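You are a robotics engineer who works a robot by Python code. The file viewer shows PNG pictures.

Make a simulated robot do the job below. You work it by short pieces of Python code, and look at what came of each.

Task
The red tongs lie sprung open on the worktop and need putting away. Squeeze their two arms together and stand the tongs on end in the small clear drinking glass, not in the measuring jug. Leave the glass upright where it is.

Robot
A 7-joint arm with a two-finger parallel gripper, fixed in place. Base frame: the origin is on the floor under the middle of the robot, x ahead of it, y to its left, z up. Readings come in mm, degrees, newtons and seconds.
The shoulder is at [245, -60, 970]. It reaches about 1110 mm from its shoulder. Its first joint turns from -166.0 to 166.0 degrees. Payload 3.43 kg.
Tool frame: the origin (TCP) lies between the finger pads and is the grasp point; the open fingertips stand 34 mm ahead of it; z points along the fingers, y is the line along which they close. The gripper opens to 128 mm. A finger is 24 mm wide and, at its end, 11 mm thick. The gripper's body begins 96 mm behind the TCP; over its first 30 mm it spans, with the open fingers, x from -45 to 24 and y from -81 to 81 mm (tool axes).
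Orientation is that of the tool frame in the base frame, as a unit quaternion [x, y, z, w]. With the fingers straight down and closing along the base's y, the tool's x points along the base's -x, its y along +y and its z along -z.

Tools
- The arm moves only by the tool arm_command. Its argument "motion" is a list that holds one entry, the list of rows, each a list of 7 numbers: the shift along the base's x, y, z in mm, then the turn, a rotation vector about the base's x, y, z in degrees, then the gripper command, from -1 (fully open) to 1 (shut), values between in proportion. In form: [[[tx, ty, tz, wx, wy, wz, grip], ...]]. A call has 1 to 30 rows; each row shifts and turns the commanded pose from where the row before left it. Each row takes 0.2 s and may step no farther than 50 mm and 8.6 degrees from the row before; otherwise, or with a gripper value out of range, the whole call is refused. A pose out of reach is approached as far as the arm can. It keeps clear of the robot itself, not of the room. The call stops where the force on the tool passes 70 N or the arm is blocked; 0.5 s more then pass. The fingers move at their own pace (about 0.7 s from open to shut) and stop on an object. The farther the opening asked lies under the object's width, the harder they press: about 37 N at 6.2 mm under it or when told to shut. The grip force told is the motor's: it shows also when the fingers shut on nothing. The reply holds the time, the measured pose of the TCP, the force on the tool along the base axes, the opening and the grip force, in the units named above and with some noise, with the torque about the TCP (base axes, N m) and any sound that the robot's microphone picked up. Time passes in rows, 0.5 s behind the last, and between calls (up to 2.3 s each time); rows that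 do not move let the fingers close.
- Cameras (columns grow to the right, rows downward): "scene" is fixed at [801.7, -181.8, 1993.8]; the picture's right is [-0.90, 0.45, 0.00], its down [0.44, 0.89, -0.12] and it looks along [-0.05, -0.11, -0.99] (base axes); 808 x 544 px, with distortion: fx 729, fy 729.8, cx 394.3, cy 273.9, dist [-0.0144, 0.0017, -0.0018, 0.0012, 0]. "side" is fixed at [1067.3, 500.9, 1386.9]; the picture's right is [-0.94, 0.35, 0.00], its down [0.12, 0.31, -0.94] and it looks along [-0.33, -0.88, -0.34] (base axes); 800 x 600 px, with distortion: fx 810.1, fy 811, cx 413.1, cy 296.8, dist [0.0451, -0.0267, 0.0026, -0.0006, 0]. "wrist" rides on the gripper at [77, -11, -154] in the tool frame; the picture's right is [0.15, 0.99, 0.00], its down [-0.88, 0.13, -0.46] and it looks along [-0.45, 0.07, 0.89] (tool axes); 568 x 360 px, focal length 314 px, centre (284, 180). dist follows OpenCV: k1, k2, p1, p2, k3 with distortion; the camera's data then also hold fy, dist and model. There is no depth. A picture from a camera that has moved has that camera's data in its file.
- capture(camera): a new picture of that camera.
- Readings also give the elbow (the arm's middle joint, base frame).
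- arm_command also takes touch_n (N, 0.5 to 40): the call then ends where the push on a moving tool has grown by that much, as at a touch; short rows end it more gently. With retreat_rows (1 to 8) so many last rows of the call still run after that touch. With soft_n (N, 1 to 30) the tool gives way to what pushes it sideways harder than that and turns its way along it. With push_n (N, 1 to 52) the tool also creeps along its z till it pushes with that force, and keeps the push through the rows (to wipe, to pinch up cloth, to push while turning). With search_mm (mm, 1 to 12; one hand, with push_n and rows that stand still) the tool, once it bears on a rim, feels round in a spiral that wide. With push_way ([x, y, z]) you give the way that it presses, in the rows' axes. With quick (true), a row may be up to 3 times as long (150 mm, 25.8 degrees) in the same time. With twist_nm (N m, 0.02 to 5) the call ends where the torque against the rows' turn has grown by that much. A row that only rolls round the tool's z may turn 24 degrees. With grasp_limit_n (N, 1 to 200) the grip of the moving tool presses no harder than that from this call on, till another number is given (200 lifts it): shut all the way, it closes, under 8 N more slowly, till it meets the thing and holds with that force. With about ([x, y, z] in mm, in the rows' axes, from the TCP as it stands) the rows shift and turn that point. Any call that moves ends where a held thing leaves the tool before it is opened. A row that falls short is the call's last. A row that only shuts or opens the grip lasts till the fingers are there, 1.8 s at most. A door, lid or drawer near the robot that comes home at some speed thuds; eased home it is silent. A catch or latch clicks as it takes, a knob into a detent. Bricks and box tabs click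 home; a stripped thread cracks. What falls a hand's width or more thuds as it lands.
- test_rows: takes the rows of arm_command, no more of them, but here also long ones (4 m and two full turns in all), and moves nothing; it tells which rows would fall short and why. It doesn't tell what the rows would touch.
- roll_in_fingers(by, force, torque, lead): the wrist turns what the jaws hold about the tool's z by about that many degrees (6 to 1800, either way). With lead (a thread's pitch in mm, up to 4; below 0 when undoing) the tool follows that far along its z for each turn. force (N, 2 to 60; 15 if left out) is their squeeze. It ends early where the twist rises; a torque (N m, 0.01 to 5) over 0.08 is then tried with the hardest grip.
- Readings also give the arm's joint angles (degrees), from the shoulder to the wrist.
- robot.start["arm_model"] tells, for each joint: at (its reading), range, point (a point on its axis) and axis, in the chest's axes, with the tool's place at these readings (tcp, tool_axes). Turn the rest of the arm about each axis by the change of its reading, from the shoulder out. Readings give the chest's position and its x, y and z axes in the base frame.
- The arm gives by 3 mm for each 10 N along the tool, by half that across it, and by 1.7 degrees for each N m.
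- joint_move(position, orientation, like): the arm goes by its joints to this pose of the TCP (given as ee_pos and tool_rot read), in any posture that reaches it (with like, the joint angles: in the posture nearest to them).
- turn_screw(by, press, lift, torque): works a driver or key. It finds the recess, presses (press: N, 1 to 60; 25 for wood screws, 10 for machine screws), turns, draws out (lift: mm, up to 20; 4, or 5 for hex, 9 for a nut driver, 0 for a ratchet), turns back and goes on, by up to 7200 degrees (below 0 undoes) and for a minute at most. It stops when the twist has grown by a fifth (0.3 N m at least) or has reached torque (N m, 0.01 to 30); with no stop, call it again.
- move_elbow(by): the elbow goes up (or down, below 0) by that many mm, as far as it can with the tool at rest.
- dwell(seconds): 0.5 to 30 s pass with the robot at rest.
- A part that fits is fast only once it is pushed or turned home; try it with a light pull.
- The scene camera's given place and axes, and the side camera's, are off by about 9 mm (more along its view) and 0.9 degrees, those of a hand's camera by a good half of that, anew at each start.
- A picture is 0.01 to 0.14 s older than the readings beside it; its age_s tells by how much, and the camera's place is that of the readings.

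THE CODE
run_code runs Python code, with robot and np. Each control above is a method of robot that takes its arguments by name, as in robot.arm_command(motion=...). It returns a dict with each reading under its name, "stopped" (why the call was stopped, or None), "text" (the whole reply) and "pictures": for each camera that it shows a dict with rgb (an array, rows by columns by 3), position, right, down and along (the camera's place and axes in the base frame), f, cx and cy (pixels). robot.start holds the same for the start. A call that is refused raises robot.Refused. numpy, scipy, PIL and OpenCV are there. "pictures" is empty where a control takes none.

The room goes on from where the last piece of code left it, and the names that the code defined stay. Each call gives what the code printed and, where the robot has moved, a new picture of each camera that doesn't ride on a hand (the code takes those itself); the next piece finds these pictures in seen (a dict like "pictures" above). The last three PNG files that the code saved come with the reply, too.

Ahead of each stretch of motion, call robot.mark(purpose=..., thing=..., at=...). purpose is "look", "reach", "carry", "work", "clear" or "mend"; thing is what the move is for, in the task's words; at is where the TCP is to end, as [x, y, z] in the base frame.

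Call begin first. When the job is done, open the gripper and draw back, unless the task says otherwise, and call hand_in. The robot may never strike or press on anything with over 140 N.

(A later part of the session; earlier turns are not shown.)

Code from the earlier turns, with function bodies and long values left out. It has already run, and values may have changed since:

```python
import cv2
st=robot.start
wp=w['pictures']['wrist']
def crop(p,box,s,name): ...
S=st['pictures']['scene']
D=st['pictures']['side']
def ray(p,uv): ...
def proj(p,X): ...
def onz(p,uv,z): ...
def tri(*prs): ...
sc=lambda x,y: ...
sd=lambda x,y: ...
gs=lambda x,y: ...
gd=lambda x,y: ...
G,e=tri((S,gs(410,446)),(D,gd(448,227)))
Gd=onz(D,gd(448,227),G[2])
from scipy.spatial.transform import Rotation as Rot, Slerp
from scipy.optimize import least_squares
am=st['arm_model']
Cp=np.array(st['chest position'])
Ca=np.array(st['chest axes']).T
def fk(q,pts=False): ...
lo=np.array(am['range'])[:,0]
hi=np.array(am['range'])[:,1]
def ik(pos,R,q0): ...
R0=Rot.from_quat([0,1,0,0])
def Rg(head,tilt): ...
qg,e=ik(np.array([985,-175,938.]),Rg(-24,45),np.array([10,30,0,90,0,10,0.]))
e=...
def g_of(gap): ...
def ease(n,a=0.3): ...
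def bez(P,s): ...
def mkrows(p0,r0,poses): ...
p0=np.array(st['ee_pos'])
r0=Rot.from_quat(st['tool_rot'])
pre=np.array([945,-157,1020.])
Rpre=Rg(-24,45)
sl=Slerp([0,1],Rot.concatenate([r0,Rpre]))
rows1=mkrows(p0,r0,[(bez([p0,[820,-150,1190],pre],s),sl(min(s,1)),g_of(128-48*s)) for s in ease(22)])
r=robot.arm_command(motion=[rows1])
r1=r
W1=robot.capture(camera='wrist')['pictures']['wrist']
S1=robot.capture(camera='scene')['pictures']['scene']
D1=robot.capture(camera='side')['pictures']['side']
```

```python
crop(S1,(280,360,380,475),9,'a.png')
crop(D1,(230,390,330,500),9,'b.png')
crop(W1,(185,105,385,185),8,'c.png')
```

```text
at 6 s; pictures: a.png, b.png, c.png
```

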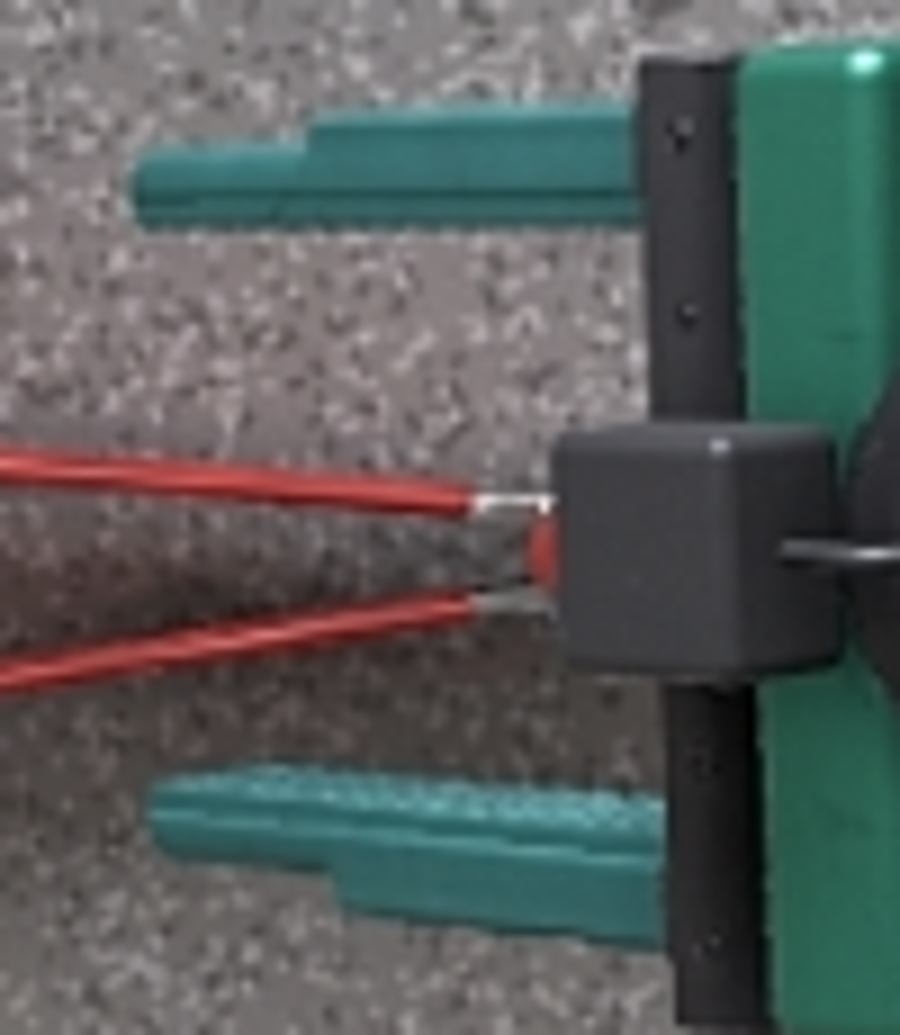

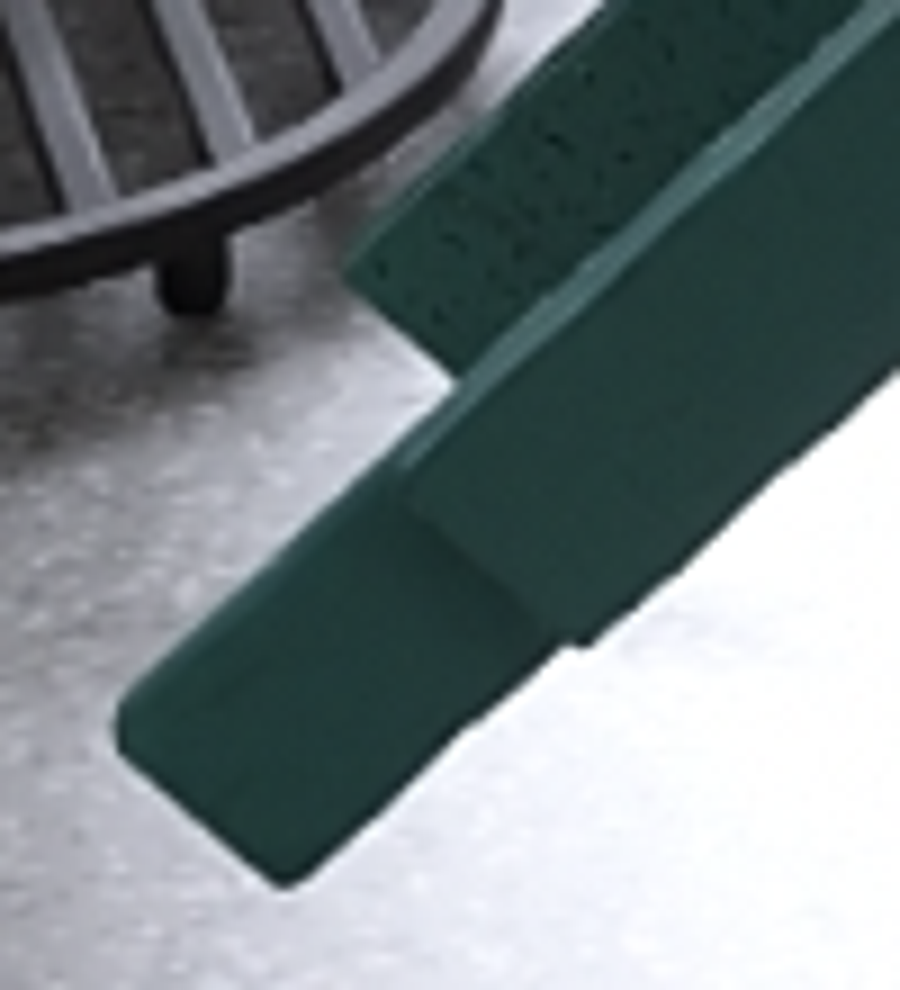

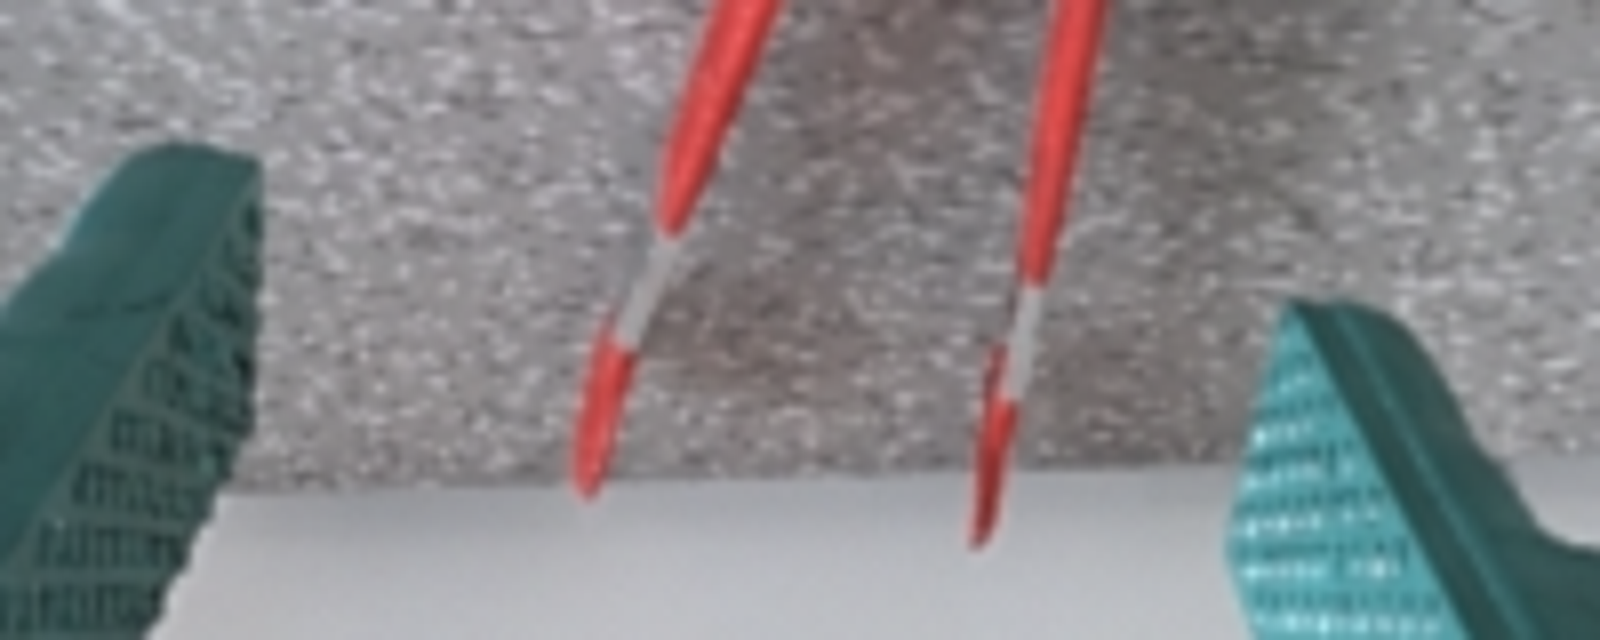

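```python
def C(x0,y0,s): return lambda x,y:(x0+x/s-.5,y0+y/s-.5)
def pose(r): return np.array(r['ee_pos'],float),Rot.from_quat(r['tool_rot'])
def T(r,v): p,R=pose(r);return p+R.apply(v)
def adj(p,x):
    Rm=np.array([p['right'],p['down'],p['along']]);q=dict(p)
    q['position']=p['position']+Rm.T@x[:3]
    R2=Rot.from_rotvec(np.radians(x[3:])).as_matrix()@Rm
    q['right'],q['down'],q['along']=R2;return q
W0=wp
known=[] # (camidx,pic,X,uv,sigma)
h=11.5
a=C(280,360,9);b=C(230,390,9);c=C(185,105,8);g=81.2/2
known+=[(0,S,T(r1,[-h,-g,34]),a(135,226),.7),(0,S,T(r1,[-h,g,34]),a(148,795),.7),
 (1,D,T(r1,[-h,-g,34]),b(345,280),.8),(1,D,T(r1,[h,g+10,34]),b(285,895),1),(1,D,T(r1,[-h,g+10,34]),b(113,745),1),(1,D,T(r1,[-h,g,34]),b(115,712),1.5),
 (2,W1,T(r1,[h,-g,34]),c(263,160),1),(2,W1,T(r1,[-h,-g,34]),c(257,425),1.5),(2,W1,T(r1,[h,g,34]),c(1288,298),1),(2,W1,T(r1,[-h,g,34]),c(1224,548),1.5)]
a=C(590,0,6);b=C(610,0,5);g=127.8/2
known+=[(0,S,T(st,[-h,g,34]),a(457,688),1),(0,S,T(st,[-h,-g,34]),a(130,108),1),
 (1,D,T(st,[-h,-g,34]),b(132,817),1),(1,D,T(st,[h,-g,34]),b(204,812),1),(1,D,T(st,[-h,g+10,34]),b(472,915),1),(1,D,T(st,[h,g+10,34]),b(556,908),1)]
w3=C(0,0,3);w2=C(0,0,2)
free={'pin':[(0,S,sc(1166,309),.5),(1,D,sd(1303,232),.5),(2,W1,w3(981,72),.7)],
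'ring':[(0,S,sc(1229,302),.5),(1,D,sd(1383,303),.5)],
'fse':[(0,S,sc(505,230),.7),(1,D,sd(505,158),1),(2,W1,c(670,236),.7)],
'nse':[(0,S,sc(509,436),.7),(1,D,sd(410,312),1),(2,W1,c(1033,286),.7)],
'fss':[(0,S,sc(1094,276),.7),(1,D,sd(1220,233),1),(2,W1,w3(923,110),1.5)],
'nss':[(0,S,sc(1094,345),.7),(1,D,sd(1200,284),1),(2,W1,w3(999,121),1.5)],
'fts':[(0,S,sc(326,216),.7),(1,D,sd(300,160),1),(2,W1,c(625,348),1)],
'nts':[(0,S,sc(329,460),.7),(2,W1,c(1010,402),1)],
'sp1':[(0,S,(516,334),1),(1,D,(587,485),1),(2,W0,w2(764,471),1.5)],
'sp2':[(0,S,(537,364),1),(1,D,(621,511),1),(2,W0,w2(812,484),1.5)],
'glass':[(0,S,gs(410,446),.4),(1,D,gd(448,227),.4)],
}
def BA():
    names=list(free);X0=[tri(*[(o[1],o[2]) for o in free[n]])[0] for n in names]
    def f(x):
        cam=x[:18].reshape(3,6);res=[(cam/np.array([[6,6,10,.6,.6,.6]]*2+[[3.5,3.5,5,.35,.35,.35]])).ravel()]
        cache={}
        def A(i,p):
            if id(p) not in cache: cache[id(p)]=adj(p,cam[i])
            return cache[id(p)]
        for i,p,X,uv,s in known: res.append((proj(A(i,p),X)[0]-uv)/s)
        for k,n in enumerate(names):
            for i,p,uv,s in free[n]: res.append((proj(A(i,p),x[18+3*k:21+3*k])[0]-uv)/s)
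        return np.concatenate(res)
    s=least_squares(f,np.r_[np.zeros(18),np.ravel(X0)],loss='soft_l1',f_scale=2)
    cov=np.linalg.inv(s.jac.T@s.jac);sg=np.sqrt(np.diag(cov))
    cam=s.x[:18].reshape(3,6);print(cam.round(2));print('res',s.fun.round(1))
    P={n:s.x[18+3*k:21+3*k] for k,n in enumerate(names)}
    for k,n in enumerate(names):print(n,P[n].round(1),sg[18+3*k:21+3*k].round(1))
    return cam,P
cam,P=BA()
Sa,Da,W1a=adj(S,cam[0]),adj(D,cam[1]),adj(W1,cam[2])
def ortho(p,z,x0,x1,y0,y1,res=1.0):
    xs,ys=np.meshgrid(np.arange(x0,x1,res),np.arange(y0,y1,res))
    uv=proj(p,np.c_[xs.ravel(),ys.ravel(),np.full(xs.size,z)]).reshape(*xs.shape,2).astype(np.float32)
    gI=cv2.cvtColor(p['rgb'],cv2.COLOR_RGB2GRAY).astype(np.float32)
    I=cv2.remap(gI,uv[...,0],uv[...,1],cv2.INTER_LINEAR)
    return cv2.GaussianBlur(I,(0,0),1.0/res)-cv2.GaussianBlur(I,(0,0),5/res)
for (x,y) in [(900,-200),(940,-220),(950,-90),(990,-110),(880,-250),(990,-250)]:
    best=[]
    for z in np.arange(890,912,1.):
        A=ortho(Sa,z,x-26,x+26,y-26,y+26,.5);B=ortho(W1a,z,x-20,x+20,y-20,y+20,.5)
        m=cv2.matchTemplate(A,B,cv2.TM_CCOEFF_NORMED);_,mx,_,l=cv2.minMaxLoc(m)
        best.append((round(mx,2),float(z),(l[0]-12)/2,(l[1]-12)/2))
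    print(x,y,[b for b in best if b[0]>.5])
```

```text
[[ 1.03  6.01 -6.37  0.5   0.84 -0.52]
 [ 0.93  3.16  5.35  0.03  0.22 -0.24]
 [ 3.37  5.34 -0.92 -0.32 -0.24  0.1 ]]
res [ 0.2  1.  -0.6  0.8  1.4 -0.9  0.2  0.5  0.5  0.1  0.4 -0.4  1.   1.5
 -0.2 -0.9 -0.7  0.3 -0.3  1.1  0.4 -2.1 -0.9  0.5  0.4  0.5 -0.5  0.3
  1.6 -1.6  0.8 -0.2 -0.2  0.2 -0.6  0.5 -0.4  0.7  0.4 -0.9  1.1  1.2
 -0.3  0.1 -0.1 -0.1  0.7 -0.  -0.1 -0.1 -0.6 -0.2  0.3 -0.   0.2 -0.
 -0.2  0.   0.1  0.  -0.2  0.6  0.3  0.3 -0.5  0.1  0.2 -0.1 -0.   0.4
 -0.1  0.3 -0.3 -0.1 -0.  -0.3  0.4 -0.3 -0.1 -0.5  0.1  0.1  0.4  0.2
  0.6  0.7 -0.8 -0.7 -0.6 -0.9  0.1  0.4 -0.5 -0.1  0.5 -0.4 -0.4  0.2
  0.4  0.4 -0.3  0.1 -0.7 -0.2  3.9 -2.8 -0.4  0.1  0.3  0. ]
pin [ 925.6 -132.7  940.1] [0.5 0.6 0.7]
ring [ 912.7 -126.5  925.7] [0.6 0.9 0.9]
fse [1061.  -220.4  933.8] [0.9 0.9 1. ]
nse [1080.6 -176.4  933.8] [0.9 0.8 1. ]
fss [ 938.2 -147.2  934.1] [0.7 0.8 1.1]
nss [ 945.2 -132.8  933.8] [0.7 0.8 1. ]
fts [1098.9 -242.8  929.9] [1.  1.1 1.3]
nts [1123.3 -190.4  930.6] [1.5 1.  1.8]
sp1 [ 642.2 -129.8  910.2] [1.2 1.4 1.5]
sp2 [637.  -76.8 912. ] [1.3 1.5 1.7]
glass [ 781.  -438.7 1002.3] [0.7 1.  1.3]
900 -200 [(1.0, 890.0, -6.0, -6.0), (1.0, 891.0, -6.0, -6.0), (1.0, 892.0, -6.0, -6.0), (1.0, 893.0, -6.0, -6.0), (1.0, 894.0, -6.0, -6.0), (1.0, 895.0, -6.0, -6.0), (1.0, 896.0, -6.0, -6.0), (1.0, 897.0, -6.0, -6.0), (1.0, 898.0, -6.0, -6.0), (1.0, 899.0, -6.0, -6.0), (1.0, 900.0, -6.0, -6.0), (1.0, 901.0, -6.0, -6.0), (1.0, 902.0, -6.0, -6.0), (1.0, 903.0, -6.0, -6.0), (1.0, 904.0, -6.0, -6.0), (1.0, 905.0, -6.0, -6.0), (1.0, 906.0, -6.0, -6.0)]
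940 -220 [(0.62, 909.0, -2.5, 1.5), (0.79, 910.0, -1.5, 1.0), (0.95, 911.0, -1.0, 0.0)]
950 -90 []
990 -110 [(0.6, 902.0, -6.0, 2.0), (0.86, 903.0, -6.0, 2.0), (0.94, 904.0, -6.0, 1.5), (0.95, 905.0, -5.0, 1.5), (0.95, 906.0, -4.0, 1.5), (0.96, 907.0, -3.0, 1.5), (0.95, 908.0, -2.0, 1.5), (0.96, 909.0, -1.0, 1.0), (0.96, 910.0, 0.0, 1.0), (0.95, 911.0, 1.0, 1.0)]
880 -250 [(1.0, 890.0, -6.0, -6.0), (1.0, 891.0, -6.0, -6.0), (1.0, 892.0, -6.0, -6.0), (1.0, 893.0, -6.0, -6.0), (1.0, 894.0, -6.0, -6.0), (1.0, 895.0, -6.0, -6.0), (1.0, 896.0, -6.0, -6.0), (1.0, 897.0, -6.0, -6.0), (1.0, 898.0, -6.0, -6.0), (1.0, 899.0, -6.0, -6.0), (1.0, 900.0, -6.0, -6.0), (1.0, 901.0, -6.0, -6.0), (1.0, 902.0, -6.0, -6.0), (1.0, 903.0, -6.0, -6.0), (1.0, 904.0, -6.0, -6.0), (1.0, 905.0, -6.0, -6.0), (1.0, 906.0, -6.0, -6.0), (1.0, 907.0, -6.0, -6.0), (1.0, 908.0, -6.0, -6.0), (1.0, 909.0, -6.0, -6.0), (1.0, 910.0, -6.0, -6.0), (1.0, 911.0, -6.0, -6.0)]
990 -250 [(0.61, 904.0, -6.0, 5.5), (0.89, 905.0, -6.0, 4.5), (0.95, 906.0, -5.5, 4.0), (0.95, 907.0, -5.0, 3.0), (0.96, 908.0, -4.0, 2.5), (0.97, 909.0, -3.0, 1.5), (0.96, 910.0, -2.0, 0.5), (0.97, 911.0, -1.0, 0.0)]
at 6 s; pictures: none, as the robot has not moved
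```

```python
def inside(p,X,m=12):
    uv=proj(p,X);H,W=p['rgb'].shape[:2]
    return ((uv>m)&(uv<[W-m,H-m])).all() and ((np.atleast_2d(X)-p['position'])@p['along']>0).all()
def texmatch(tag,i,praw,padj,pts,z=911,thr=.75,half=20):
    n=0
    for (x,y) in pts:
        cs=np.array([[x+dx,y+dy,z] for dx in(-half,half) for dy in(-half,half)],float)
        if not(inside(padj,cs,2) and inside(Sa,cs,4)):continue
        A=ortho(Sa,z,x-half-10,x+half+10,y-half-10,y+half+10,.5);B=ortho(padj,z,x-half,x+half,y-half,y+half,.5)
        m=cv2.matchTemplate(A,B,cv2.TM_CCOEFF_NORMED);_,mx,_,l=cv2.minMaxLoc(m)
        if thr<mx<.999 and 0<min(l) and max(l)<40:
            dx,dy=(l[0]-20)/2,(l[1]-20)/2
            free[f't{tag}_{x}_{y}']=[(0,S,tuple(proj(Sa,[x+dx,y+dy,z])[0]),.3),(i,praw,tuple(proj(padj,[float(x),y,z])[0]),.4)];n+=1
    print(tag,n)
texmatch('w1',2,W1,W1a,[(945,-225),(990,-110),(990,-255),(1060,-110),(1040,-280),(930,-290),(990,-320),(1130,-130),(1100,-330)])
texmatch('d',1,D,Da,[(1040,-290),(1000,-320),(1100,-330),(1060,-110),(990,-110),(1010,-630),(1020,-700),(620,-200),(600,-450),(950,-260),(620,-540),(910,-60)],thr=.55,half=25)
free['sp2']=free['sp2'][:2]
cam,P=BA()
Sa,Da,W1a=adj(S,cam[0]),adj(D,cam[1]),adj(W1,cam[2])
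mid=(P['fse']+P['nse'])/2;d=mid-P['pin'];print('heading',np.degrees(np.arctan2(d[1],d[0])))
tf,tn=onz(Sa,sc(103,209),926),onz(Sa,sc(107,489),926);print(tf,tn);d=(tf+tn)/2-P['pin'];print(np.degrees(np.arctan2(d[1],d[0])),np.linalg.norm(tf[:2]-P['pin'][:2]))
```

```text
w1 7
d 6
[[ 2.07  6.92 -6.31  0.45  0.91 -0.51]
 [ 1.56  2.45  4.45  0.08  0.25 -0.24]
 [ 3.74  5.93 -2.94 -0.37 -0.07 -0.14]]
res [ 0.3  1.2 -0.6  0.7  1.5 -0.8  0.3  0.4  0.4  0.1  0.4 -0.4  1.1  1.7
 -0.6 -1.1 -0.2 -0.4 -0.2  1.1  0.4 -2.  -0.8  0.3  0.4  0.3 -0.5  0.1
  1.6 -1.7  1.6  0.1  0.4  0.2 -0.9 -0.  -0.4  0.2  0.5 -0.9  1.1  1.2
 -0.4  0.  -0.2 -0.1  0.5 -0.  -0.3 -0.1 -0.1  0.2  0.5  0.4 -0.3  0.3
  0.  -0.  -0.  -0.  -0.3  0.3  0.3  0.1 -0.2  0.   0.1 -0.2 -0.   0.1
  0.1  0.1 -0.2 -0.  -0.  -0.2  0.1 -0.2  0.1 -0.2  0.1  0.2  0.1  0.3
  0.5  0.4 -0.8 -0.9 -0.1 -1.   0.   0.2 -0.3 -0.   0.7 -0.3 -0.7  0.1
  0.8 -0.1  0.4  0.  -0.2  0.  -0.2  0.   0.2  0.  -0.   0.1 -0.1 -0.
 -0.2 -0.6  0.4  0.   0.  -0.2  0.1  0.  -0.1 -0.2  0.2  0.  -0.   0.1
 -0.1 -0.  -0.3  0.5 -0.3 -0.1 -0.1  0.2 -0.2 -0.1  0.  -0.  -0.  -0.
  0.2 -0.1 -0.2 -0.  -0.   0.   0.   0.  -0.   0.   0.   0.  -0.2  0.
  0.2 -0.  -0.3  0.1  0.3  0. ]
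pin [ 925.5 -132.4  939.8] [0.5 0.6 0.6]
ring [ 912.6 -126.6  925.3] [0.6 0.9 0.9]
fse [1061.1 -220.9  933.5] [0.9 0.9 1. ]
nse [1080.8 -176.5  933.6] [0.9 0.8 1. ]
fss [ 938.2 -147.2  933.6] [0.7 0.8 1. ]
nss [ 945.2 -132.6  933.5] [0.7 0.8 1. ]
fts [1099.1 -243.2  929.5] [1.  1.1 1.3]
nts [1123.3 -190.6  930.9] [1.4 1.  1.8]
sp1 [ 642.2 -129.9  910. ] [1.2 1.4 1.5]
sp2 [636.1 -76.7 911.3] [1.3 1.5 1.7]
glass [ 781.  -438.9 1002. ] [0.7 1.  1.2]
tw1_945_-225 [ 944.2 -225.1  910.5] [0.7 0.7 0.9]
tw1_990_-110 [ 991.2 -109.4  910. ] [0.8 0.6 1. ]
tw1_990_-255 [ 989.2 -255.2  910.7] [0.8 0.7 1. ]
tw1_1060_-110 [1061.7 -109.7  910.2] [0.8 0.7 1.1]
tw1_1040_-280 [1039.3 -280.6  910.7] [0.9 0.8 1.2]
tw1_930_-290 [ 928.4 -290.1  910.8] [0.7 0.8 1.1]
tw1_990_-320 [ 988.3 -320.1  911. ] [0.8 0.8 1.2]
td_1040_-290 [1040.3 -290.2  910.6] [0.7 0.8 1.1]
td_1000_-320 [1000.2 -320.7  910.3] [0.7 0.8 1.1]
td_1010_-630 [1010.4 -629.5  910.8] [1.2 1.7 2.3]
td_1020_-700 [1020.5 -699.6  910.8] [1.3 2.  2.6]
td_600_-450 [ 598.4 -452.8  909.2] [0.9 1.4 1.5]
td_950_-260 [ 949.9 -260.8  910.2] [0.6 0.8 1. ]
heading -24.492830617753846
[1148.752 -270.136  926.   ] [1176.266 -208.9    926.   ]
-24.31543415920747 262.29024608622785
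at 6 s; pictures: none, as the robot has not moved
```

```python
p0,r0=pose(r1)
tg=np.array([1002.4,-167.3,946.5]);RG=Rg(-24.4,45)
sl=Slerp([0,1],Rot.concatenate([r0,RG]))
rows=mkrows(p0,r0,[(bez([p0,tg+[-10,4.5,35],tg],s),sl(min(s,1)),g_of(80-16*s)) for s in ease(10,.4)])
robot.mark(purpose='reach',thing='red tongs',at=tg.tolist())
r2=robot.arm_command(motion=[rows]);print(r2['text'])
W2=robot.capture(camera='wrist')['pictures']['wrist']
S2=robot.capture(camera='scene')['pictures']['scene']
D2=robot.capture(camera='side')['pictures']['side']
crop(S2,(150,350,400,500),5,'a.png')
crop(D2,(70,420,470,590),4,'b.png')
crop(W2,(0,0,568,360),2,'c.png')
```

```text
rows 10 max step 14.9 0.0
clock: 8.0
ee_pos: [1000.6, -168.9, 945.9]
tool_rot: [0.196, 0.903, -0.079, 0.374]
ft_force: [-0.1, 0.0, -0.4]
wrist_torque: [-0.01, 0.0, 0.03]
finger_gap: 65.8
grip_force: 0.0
joint angles: [-3.1, 27.0, -6.1, 102.6, 13.3, 7.1, 16.4]
elbow: [491.1, -51.5, 1355.4]
joints allow a turn about the tool's z of: [160.0, -200.0]
chest position: [258.7, -0.8, 966.1]
chest axes: [[0.9999, -0.0002, -0.0138], [0.0002, 1.0, 0.0], [0.0138, 0.0, 0.9999]]
at 8 s; pictures: scene, side, a.png, b.png, c.png
```

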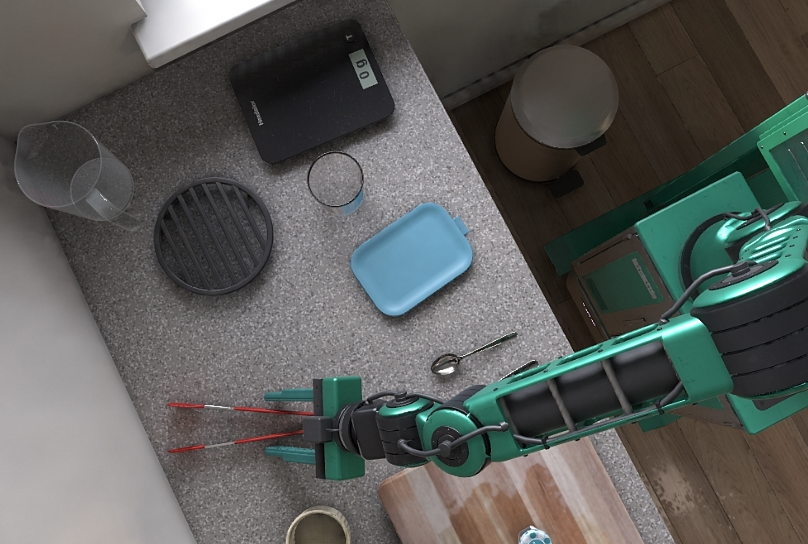

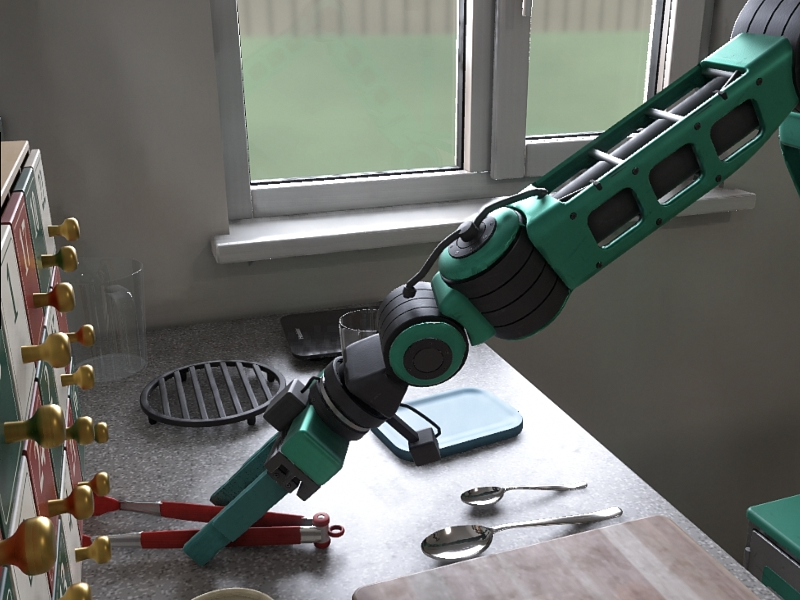

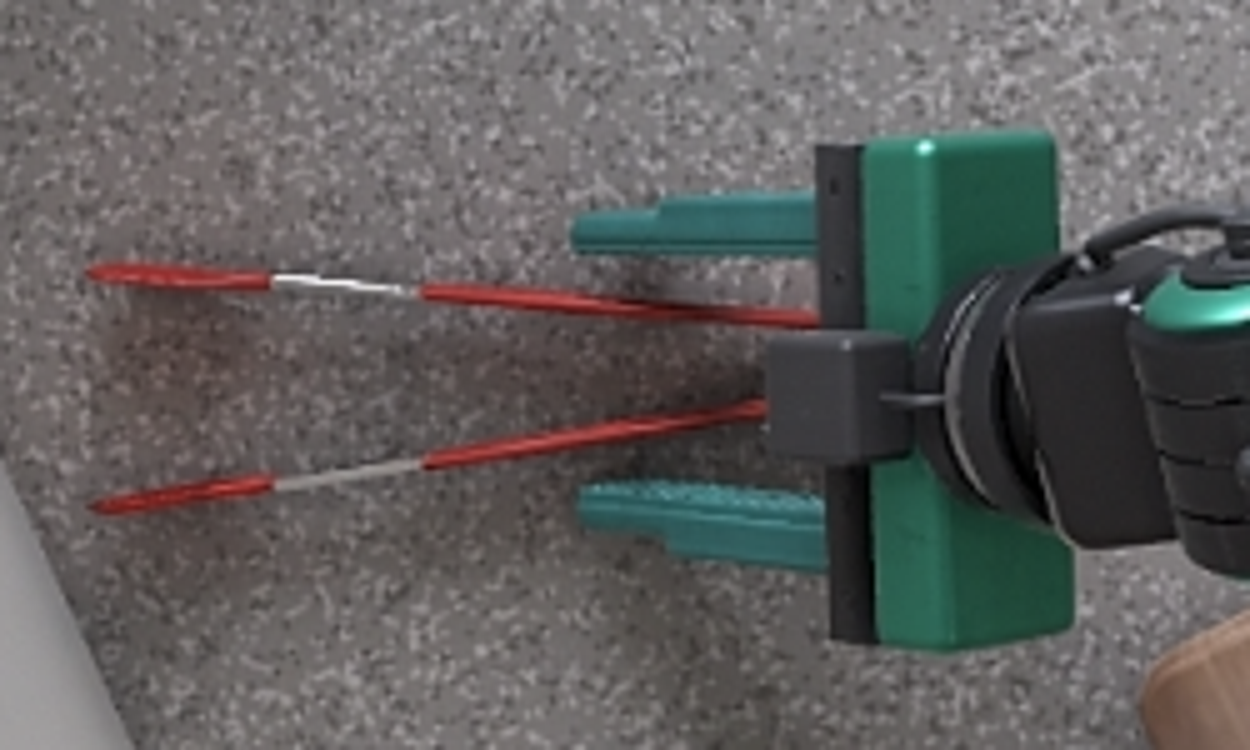

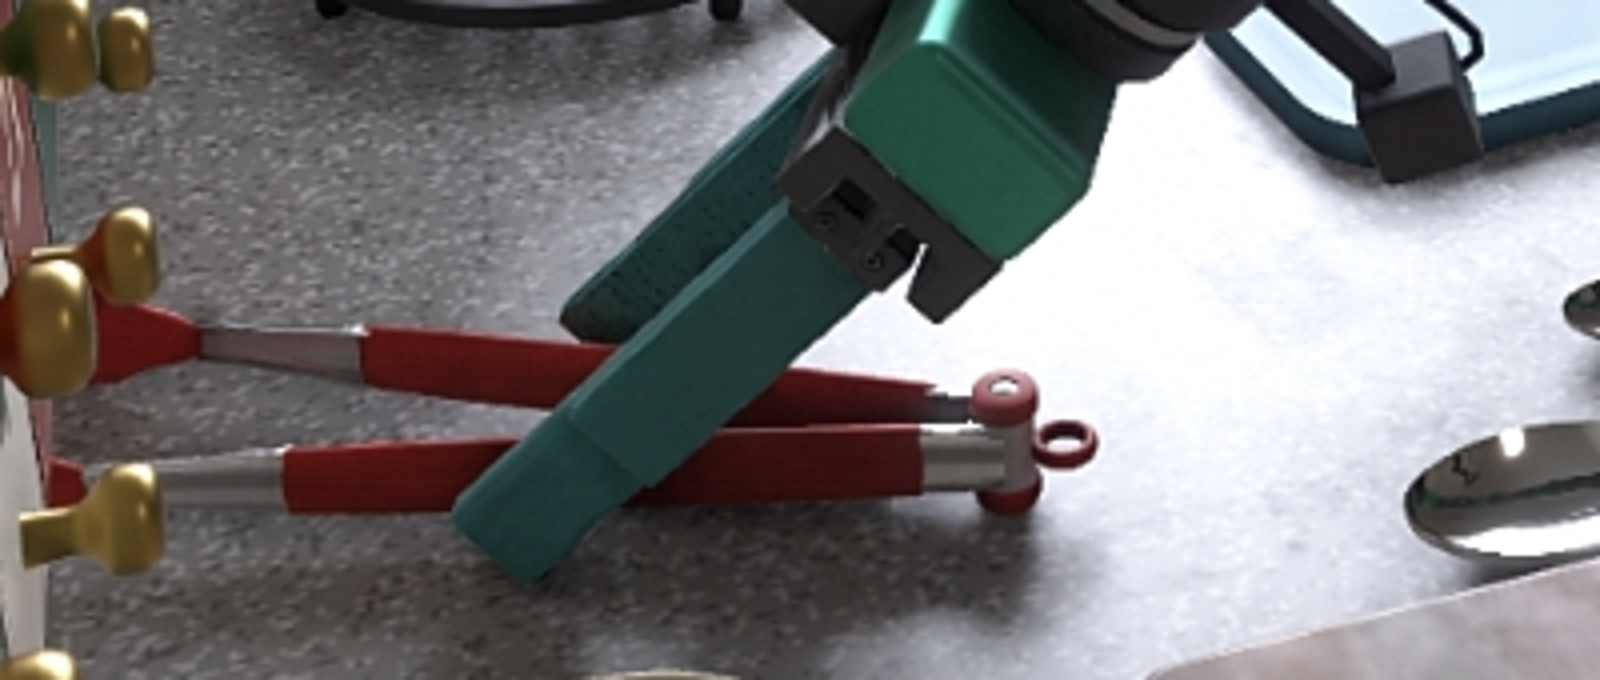

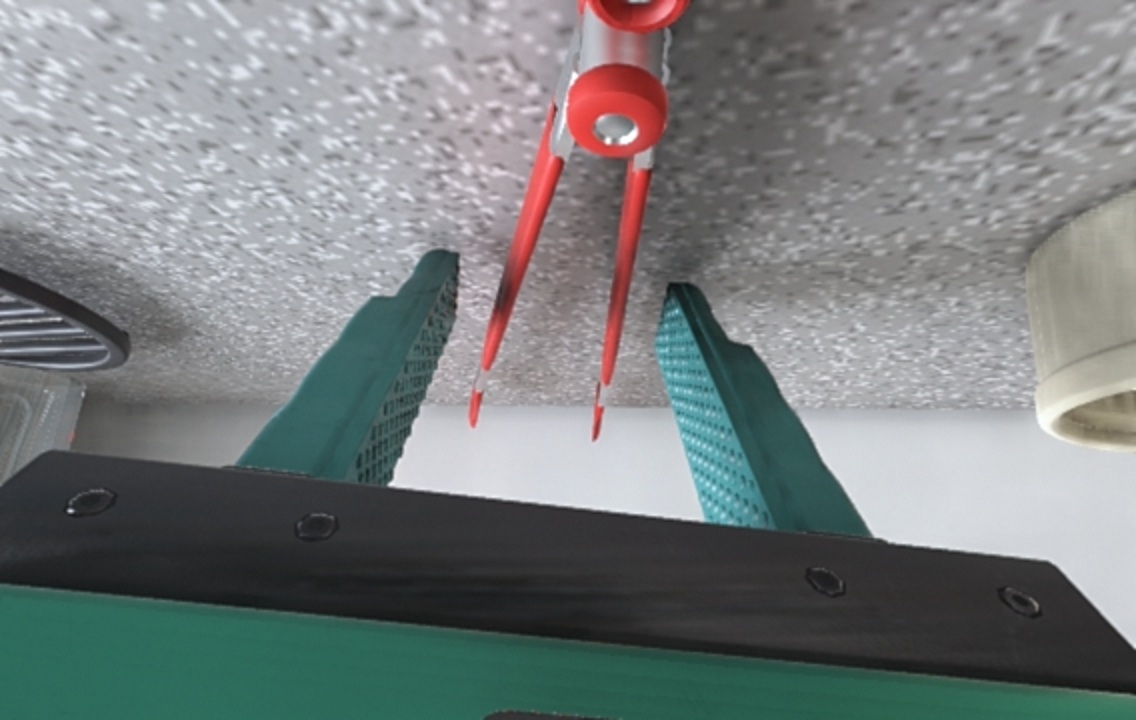

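```python
robot.mark(purpose='work',thing='red tongs',at=[1001,-168,946])
rows=[[0,0,0,0,0,0,g] for g in (0.25,0.5,0.75,1,1,1)]
r3=robot.arm_command(motion=[rows]);print(r3['text'])
W3=robot.capture(camera='wrist')['pictures']['wrist']
S3=robot.capture(camera='scene')['pictures']['scene']
D3=robot.capture(camera='side')['pictures']['side']
crop(S3,(150,350,400,500),5,'a.png')
crop(D3,(70,420,470,590),4,'b.png')
crop(W3,(0,0,568,360),2,'c.png')
```

```text
clock: 10.6
ee_pos: [1000.9, -169.0, 946.0]
tool_rot: [0.194, 0.903, -0.078, 0.375]
ft_force: [-0.3, 0.0, 0.1]
mean force: [0.03, 0.13, 0.23]
wrist_torque: [-0.04, -0.07, -0.04]
finger_gap: 11.7
grip_force: 37.1
joint angles: [-3.0, 27.1, -6.1, 102.6, 13.1, 7.1, 16.3]
elbow: [490.3, -51.6, 1355.3]
joints allow a turn about the tool's z of: [160.0, -200.0]
chest position: [258.6, -0.8, 966.1]
chest axes: [[0.9999, -0.0002, -0.0138], [0.0002, 1.0, 0.0], [0.0138, 0.0, 0.9999]]
at 11 s; pictures: scene, side, a.png, b.png, c.png
```

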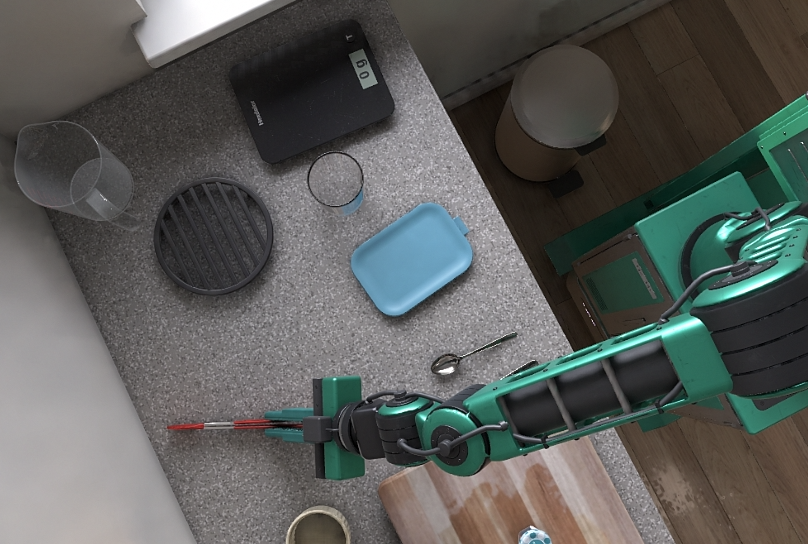

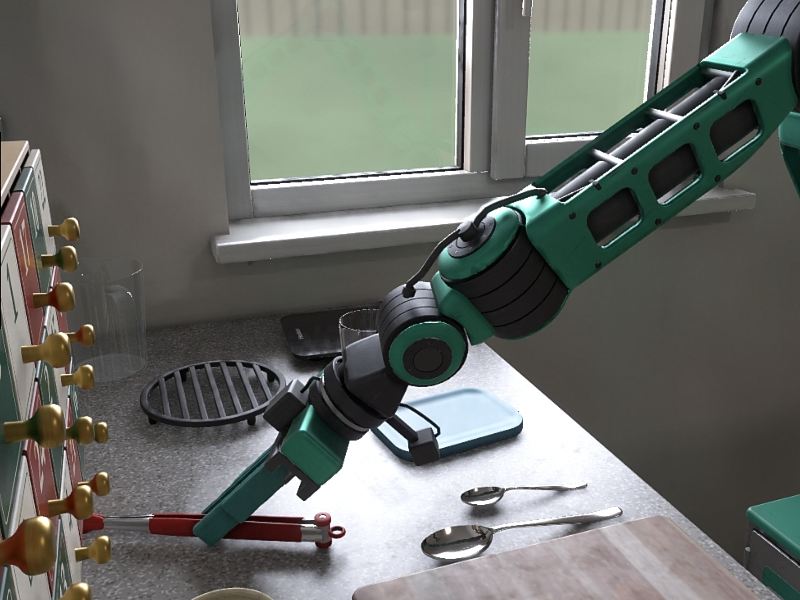

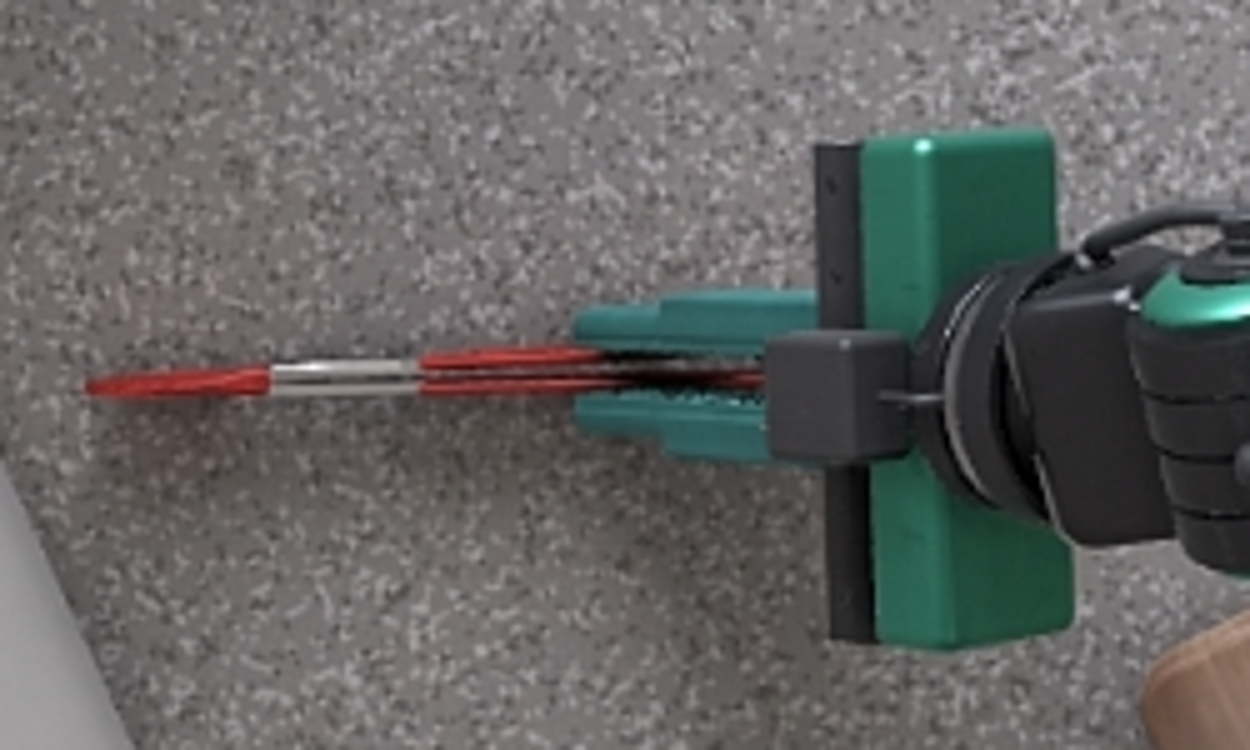

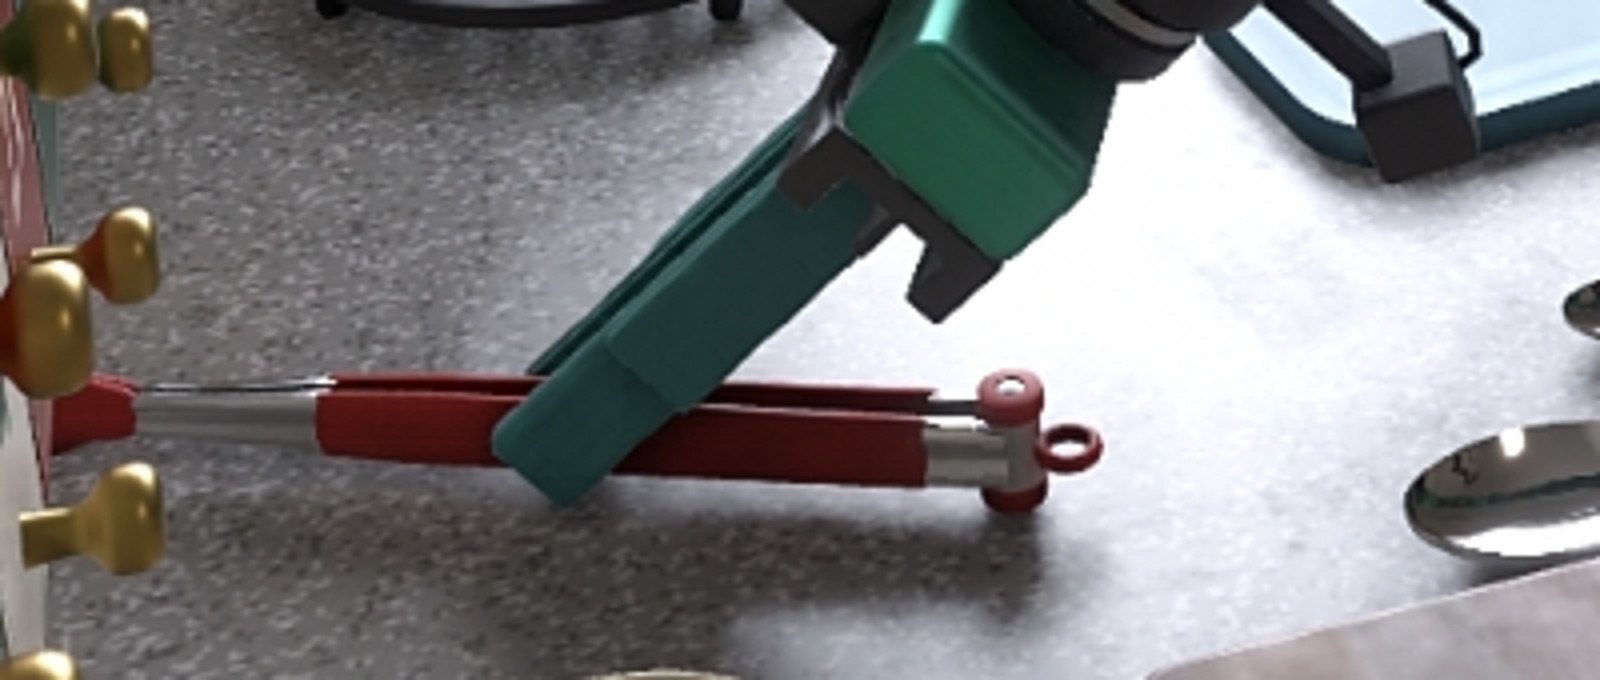

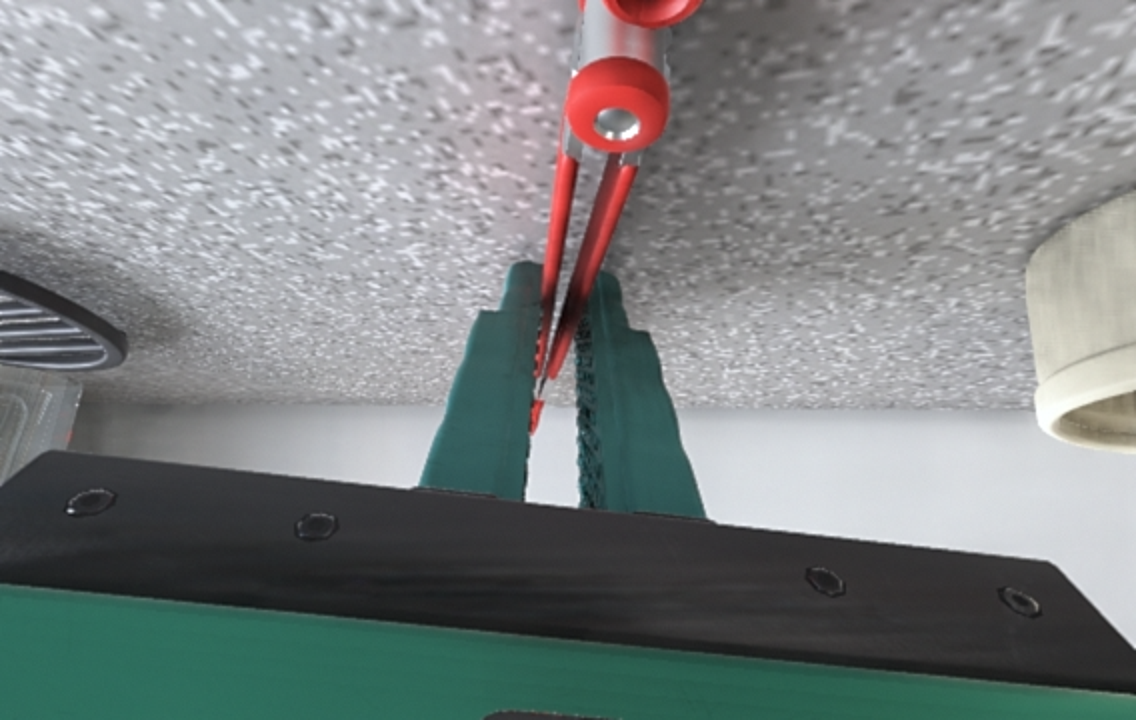

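```python
p0,r0=pose(r3)
a=C(150,350,5)
tipW=onz(Sa,a(83,388),925.5);print('tip',tipW,'wall',onz(Sa,(150,442),910.5))
W3a=adj(W3,cam[2]);b=C(70,420,4)
pinW,e=tri((W3a,w2(617,123)),(Da,b(1010,385)));print(pinW,e)
hingeW=pinW-[0,0,14.5]
tipT=r0.inv().apply(tipW-p0);hingeT=r0.inv().apply(hingeW-p0);print(tipT,hingeT)
axT=(tipT-hingeT)/np.linalg.norm(tipT-hingeT)
Rf=Rg(-24.4-146,-45)
v=Rf.apply(axT);cr=np.cross(v,[0,0,-1]);Rf=Rot.from_rotvec(cr)*Rf;print(np.degrees(cr),Rf.apply(axT))
GC=P['glass'].copy()
pf=np.array([GC[0],GC[1],1030])-Rf.apply(tipT);print(pf)
sl=Slerp([0,1],Rot.concatenate([r0,Rf]))
sp=ease(30,.25);sr=np.r_[np.zeros(3),ease(27,.3)]
poses=[(bez([p0,p0+[-12,5,190],[880,-340,1245],pf],s),sl(min(u,1)),1) for s,u in zip(sp,sr)]
rows4=mkrows(p0,r0,poses)
q=np.array(r3['joint angles'])
for p,R,g in poses[::2]+poses[-1:]:
    q,e=ik(p,R,q);print(p.round(0),(p+R.apply(tipT)).round(0),q.round(0),round(e,1))
print(robot.test_rows(motion=[rows4])['text'])
tr=mkrows(p0,r0,poses[1::2]+[(pf-[0,0,55],Rf,1),(pf-[0,0,110],Rf,1),(pf+[-90,-15,-40],Rf,0)])
print(robot.test_rows(motion=[tr])['text'])
```

```text
tip [1163.556 -240.782  925.5  ] wall [1199.278 -232.794  910.5  ]
[ 924.  -131.7  939.9] [np.float64(0.3), np.float64(0.3)]
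[-111.099    0.921  140.306] [ 74.944   2.493 -45.896]
[-0.341 -0.033 -0.   ] [-0.  0. -1.]
[ 760.415 -440.34  1207.771]
rows 30 max step 21.0 7.4
[1001. -169.  948.] [1163. -241.  928.] [ -0.  29.  -2. 100.  15.   8.  15.] 0.0
[ 999. -169.  967.] [1162. -241.  946.] [  1.  28.  -1. 100.  16.  10.  14.] 0.0
[ 995. -172.  999.] [1155. -249.  977.] [ 2. 25. -0. 98. 16. 14. 16.] 0.0
[ 986. -182. 1038.] [1139. -271. 1009.] [ 3. 23.  0. 96. 15. 20. 21.] 0.0
[ 974. -196. 1075.] [1113. -302. 1034.] [ 6. 20.  0. 93. 13. 27. 31.] 0.0
[ 959. -216. 1108.] [1080. -335. 1050.] [ 9. 18.  1. 90.  8. 34. 44.] 0.0
[ 941. -239. 1137.] [1041. -365. 1059.] [14. 16.  1. 87.  2. 40. 58.] 0.0
[ 921. -265. 1162.] [1001. -391. 1063.] [20. 15.  1. 85. -6. 45. 73.] 0.0
[ 899. -293. 1182.] [ 959. -411. 1062.] [ 27.  14.   1.  83. -16.  48.  90.] 0.0
[ 874. -323. 1198.] [ 918. -426. 1059.] [ 34.  14.   2.  82. -27.  50. 108.] 0.0
[ 849. -353. 1209.] [ 880. -435. 1053.] [ 40.  14.   2.  80. -38.  50. 126.] 0.0
[ 822. -382. 1214.] [ 844. -439. 1046.] [ 47.  15.   1.  80. -48.  48. 142.] 0.0
[ 795. -409. 1215.] [ 814. -441. 1039.] [ 52.  15.   1.  80. -55.  45. 155.] 0.0
[ 774. -429. 1211.] [ 793. -440. 1034.] [ 56.  16.   0.  82. -58.  43. 164.] 0.0
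[ 762. -439. 1208.] [ 782. -439. 1030.] [ 58.  16.   0.  83. -60.  42. 169.] 0.0
[ 760. -440. 1208.] [ 781. -439. 1030.] [ 58.  16.   0.  83. -60.  41. 169.] 0.0
every row is in reach
rows 18 max step 115.0 14.8
every row is in reach
at 11 s; pictures: scene, side
```

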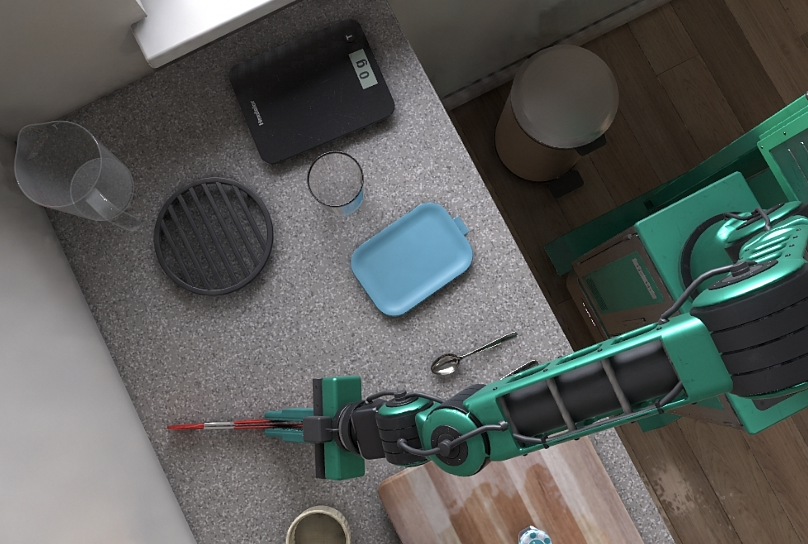

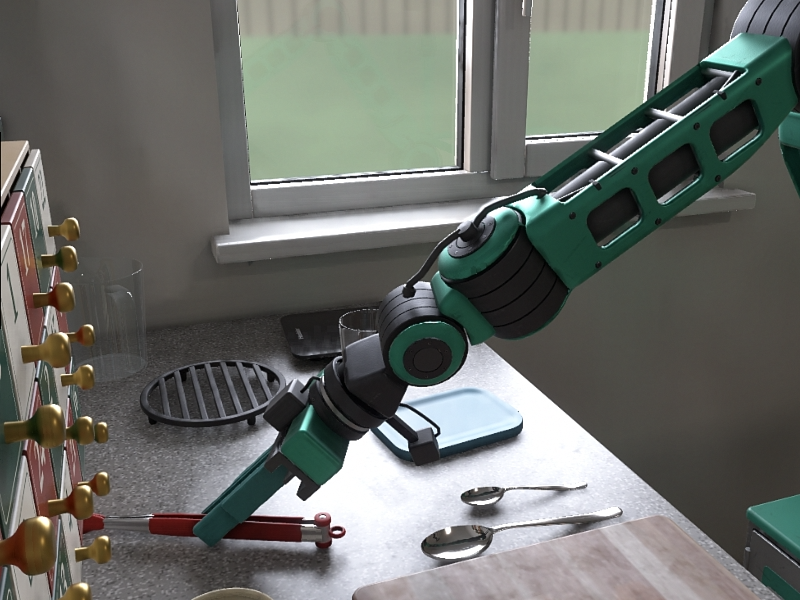

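```python
for yaw in [-170,-160,-155,-150,-146,-140,110,120,130,140]:
    R=Rg(-24.4+yaw,-45)
    out=[]
    for z in (1030,923):
        p=np.array([GC[0],GC[1],z])-R.apply(tipT)
        q,e=ik(p-[16,0,-10],Rot.from_euler('y',-.78,degrees=True)*R,np.array([36,10,0,90,0,25,-np.sign(yaw)*140.]));out.append(q.round(0))
    print(yaw,*out)
print(fk(np.array(r3['joint angles'])),r3['ee_pos'])
```

```text
-170 [ 63.   3.  14.  97. -30.  36. 172.] [ 49.   6.  -1. 110. -27.  22. 164.]
-160 [ 55.   7.  -1.  93. -45.  38. 170.] [ 54.   9.  -1. 106. -38.  26. 159.]
-155 [ 58.  10.  -0.  90. -52.  39. 170.] [ 56.  11.  -1. 104. -43.  28. 156.]
-150 [ 60.  12.   1.  86. -58.  40. 170.] [ 58.  13.  -0. 101. -48.  30. 154.]
-146 [ 62.  15.   2.  83. -62.  41. 170.] [ 60.  15.   0.  99. -52.  32. 153.]
-140 [ 64.  19.   4.  78. -70.  44. 171.] [ 62.  18.   1.  94. -58.  35. 152.]
110 [   3.   24.  -11.   71.   75.   48. -172.] [   9.   22.   -3.   89.   63.   40. -151.]
120 [   9.   16.   -3.   80.   65.   43. -170.] [  12.   17.   -1.   96.   54.   34. -152.]
130 [  14.   11.   -0.   88.   53.   40. -169.] [  15.   12.    1.  103.   44.   29. -155.]
140 [  19.    6.    1.   94.   40.   37. -170.] [  20.    8.    1.  107.   34.   25. -160.]
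(array([ 988.754, -169.323,  958.366]), array([[-0.635,  0.411,  0.655],
       [ 0.293,  0.912, -0.287],
       [-0.715,  0.01 , -0.699]])) [1000.9, -169.0, 946.0]
at 11 s; pictures: none, as the robot has not moved
```

```python
Rf=Rg(-24.4-152,-45)
cr=np.cross(Rf.apply(axT),[0,0,-1]);Rf=Rot.from_rotvec(cr)*Rf
sl=Slerp([0,1],Rot.concatenate([r0,Rf]));U=.94
pf=np.array([GC[0],GC[1],1028])-sl(U).apply(tipT)
pend=np.array([GC[0],GC[1],923.5])-Rf.apply(tipT);print(pf,pend)
poses=[(bez([p0,p0+[-12,5,190],[880,-335,1245],pf],s),sl(U*min(u,1)),1) for s,u in zip(sp,sr)]
rows4=mkrows(p0,r0,poses)
tp=np.array([p+R.apply(tipT) for p,R,g in poses]);print(tp[::3].round(0))
t=robot.test_rows(motion=[rows4])['text'];print(t)
assert 'every row' in t and tp[:,0].max()<1168 and tp[15:,2].min()>1025
robot.mark(purpose='carry',thing='red tongs',at=pend.round(0).tolist())
r4=robot.arm_command(motion=[rows4]);print(r4['text'])
W4=robot.capture(camera='wrist')['pictures']['wrist']
S4=robot.capture(camera='scene')['pictures']['scene']
D4=robot.capture(camera='side')['pictures']['side']
crop(S4,(260,100,420,240),6,'a.png')
crop(D4,(280,50,480,410),3,'b.png')
crop(W4,(0,0,568,360),2,'c.png')
```

```text
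[ 763.024 -419.383 1204.991] [ 760.373 -438.177 1101.271]
rows 30 max step 20.9 7.1
[[1163. -241.  928.]
 [1159. -243.  961.]
 [1139. -270. 1010.]
 [1099. -317. 1047.]
 [1044. -364. 1066.]
 [ 984. -402. 1072.]
 [ 922. -428. 1067.]
 [ 864. -441. 1056.]
 [ 815. -443. 1042.]
 [ 787. -440. 1031.]]
every row is in reach
clock: 12.7
ee_pos: [981.6, -186.2, 1054.1]
tool_rot: [0.312, 0.879, -0.025, 0.361]
ft_force: [0.6, -0.2, -0.5]
wrist_torque: [0.0, -0.01, 0.01]
finger_gap: 0.0
grip_force: 28.9
joint angles: [0.1, 19.0, -5.0, 96.9, 12.1, 22.3, 26.0]
elbow: [430.3, -63.8, 1387.9]
joints allow a turn about the tool's z of: [150.0, -210.0]
chest position: [258.7, -0.7, 966.1]
chest axes: [[0.9999, -0.0001, -0.0138], [0.0001, 1.0, 0.0], [0.0138, 0.0, 0.9999]]
stopped in row 8: the held thing left the tool; the commanded pose is now the measured one
at 13 s; pictures: scene, side, a.png, b.png, c.png
```

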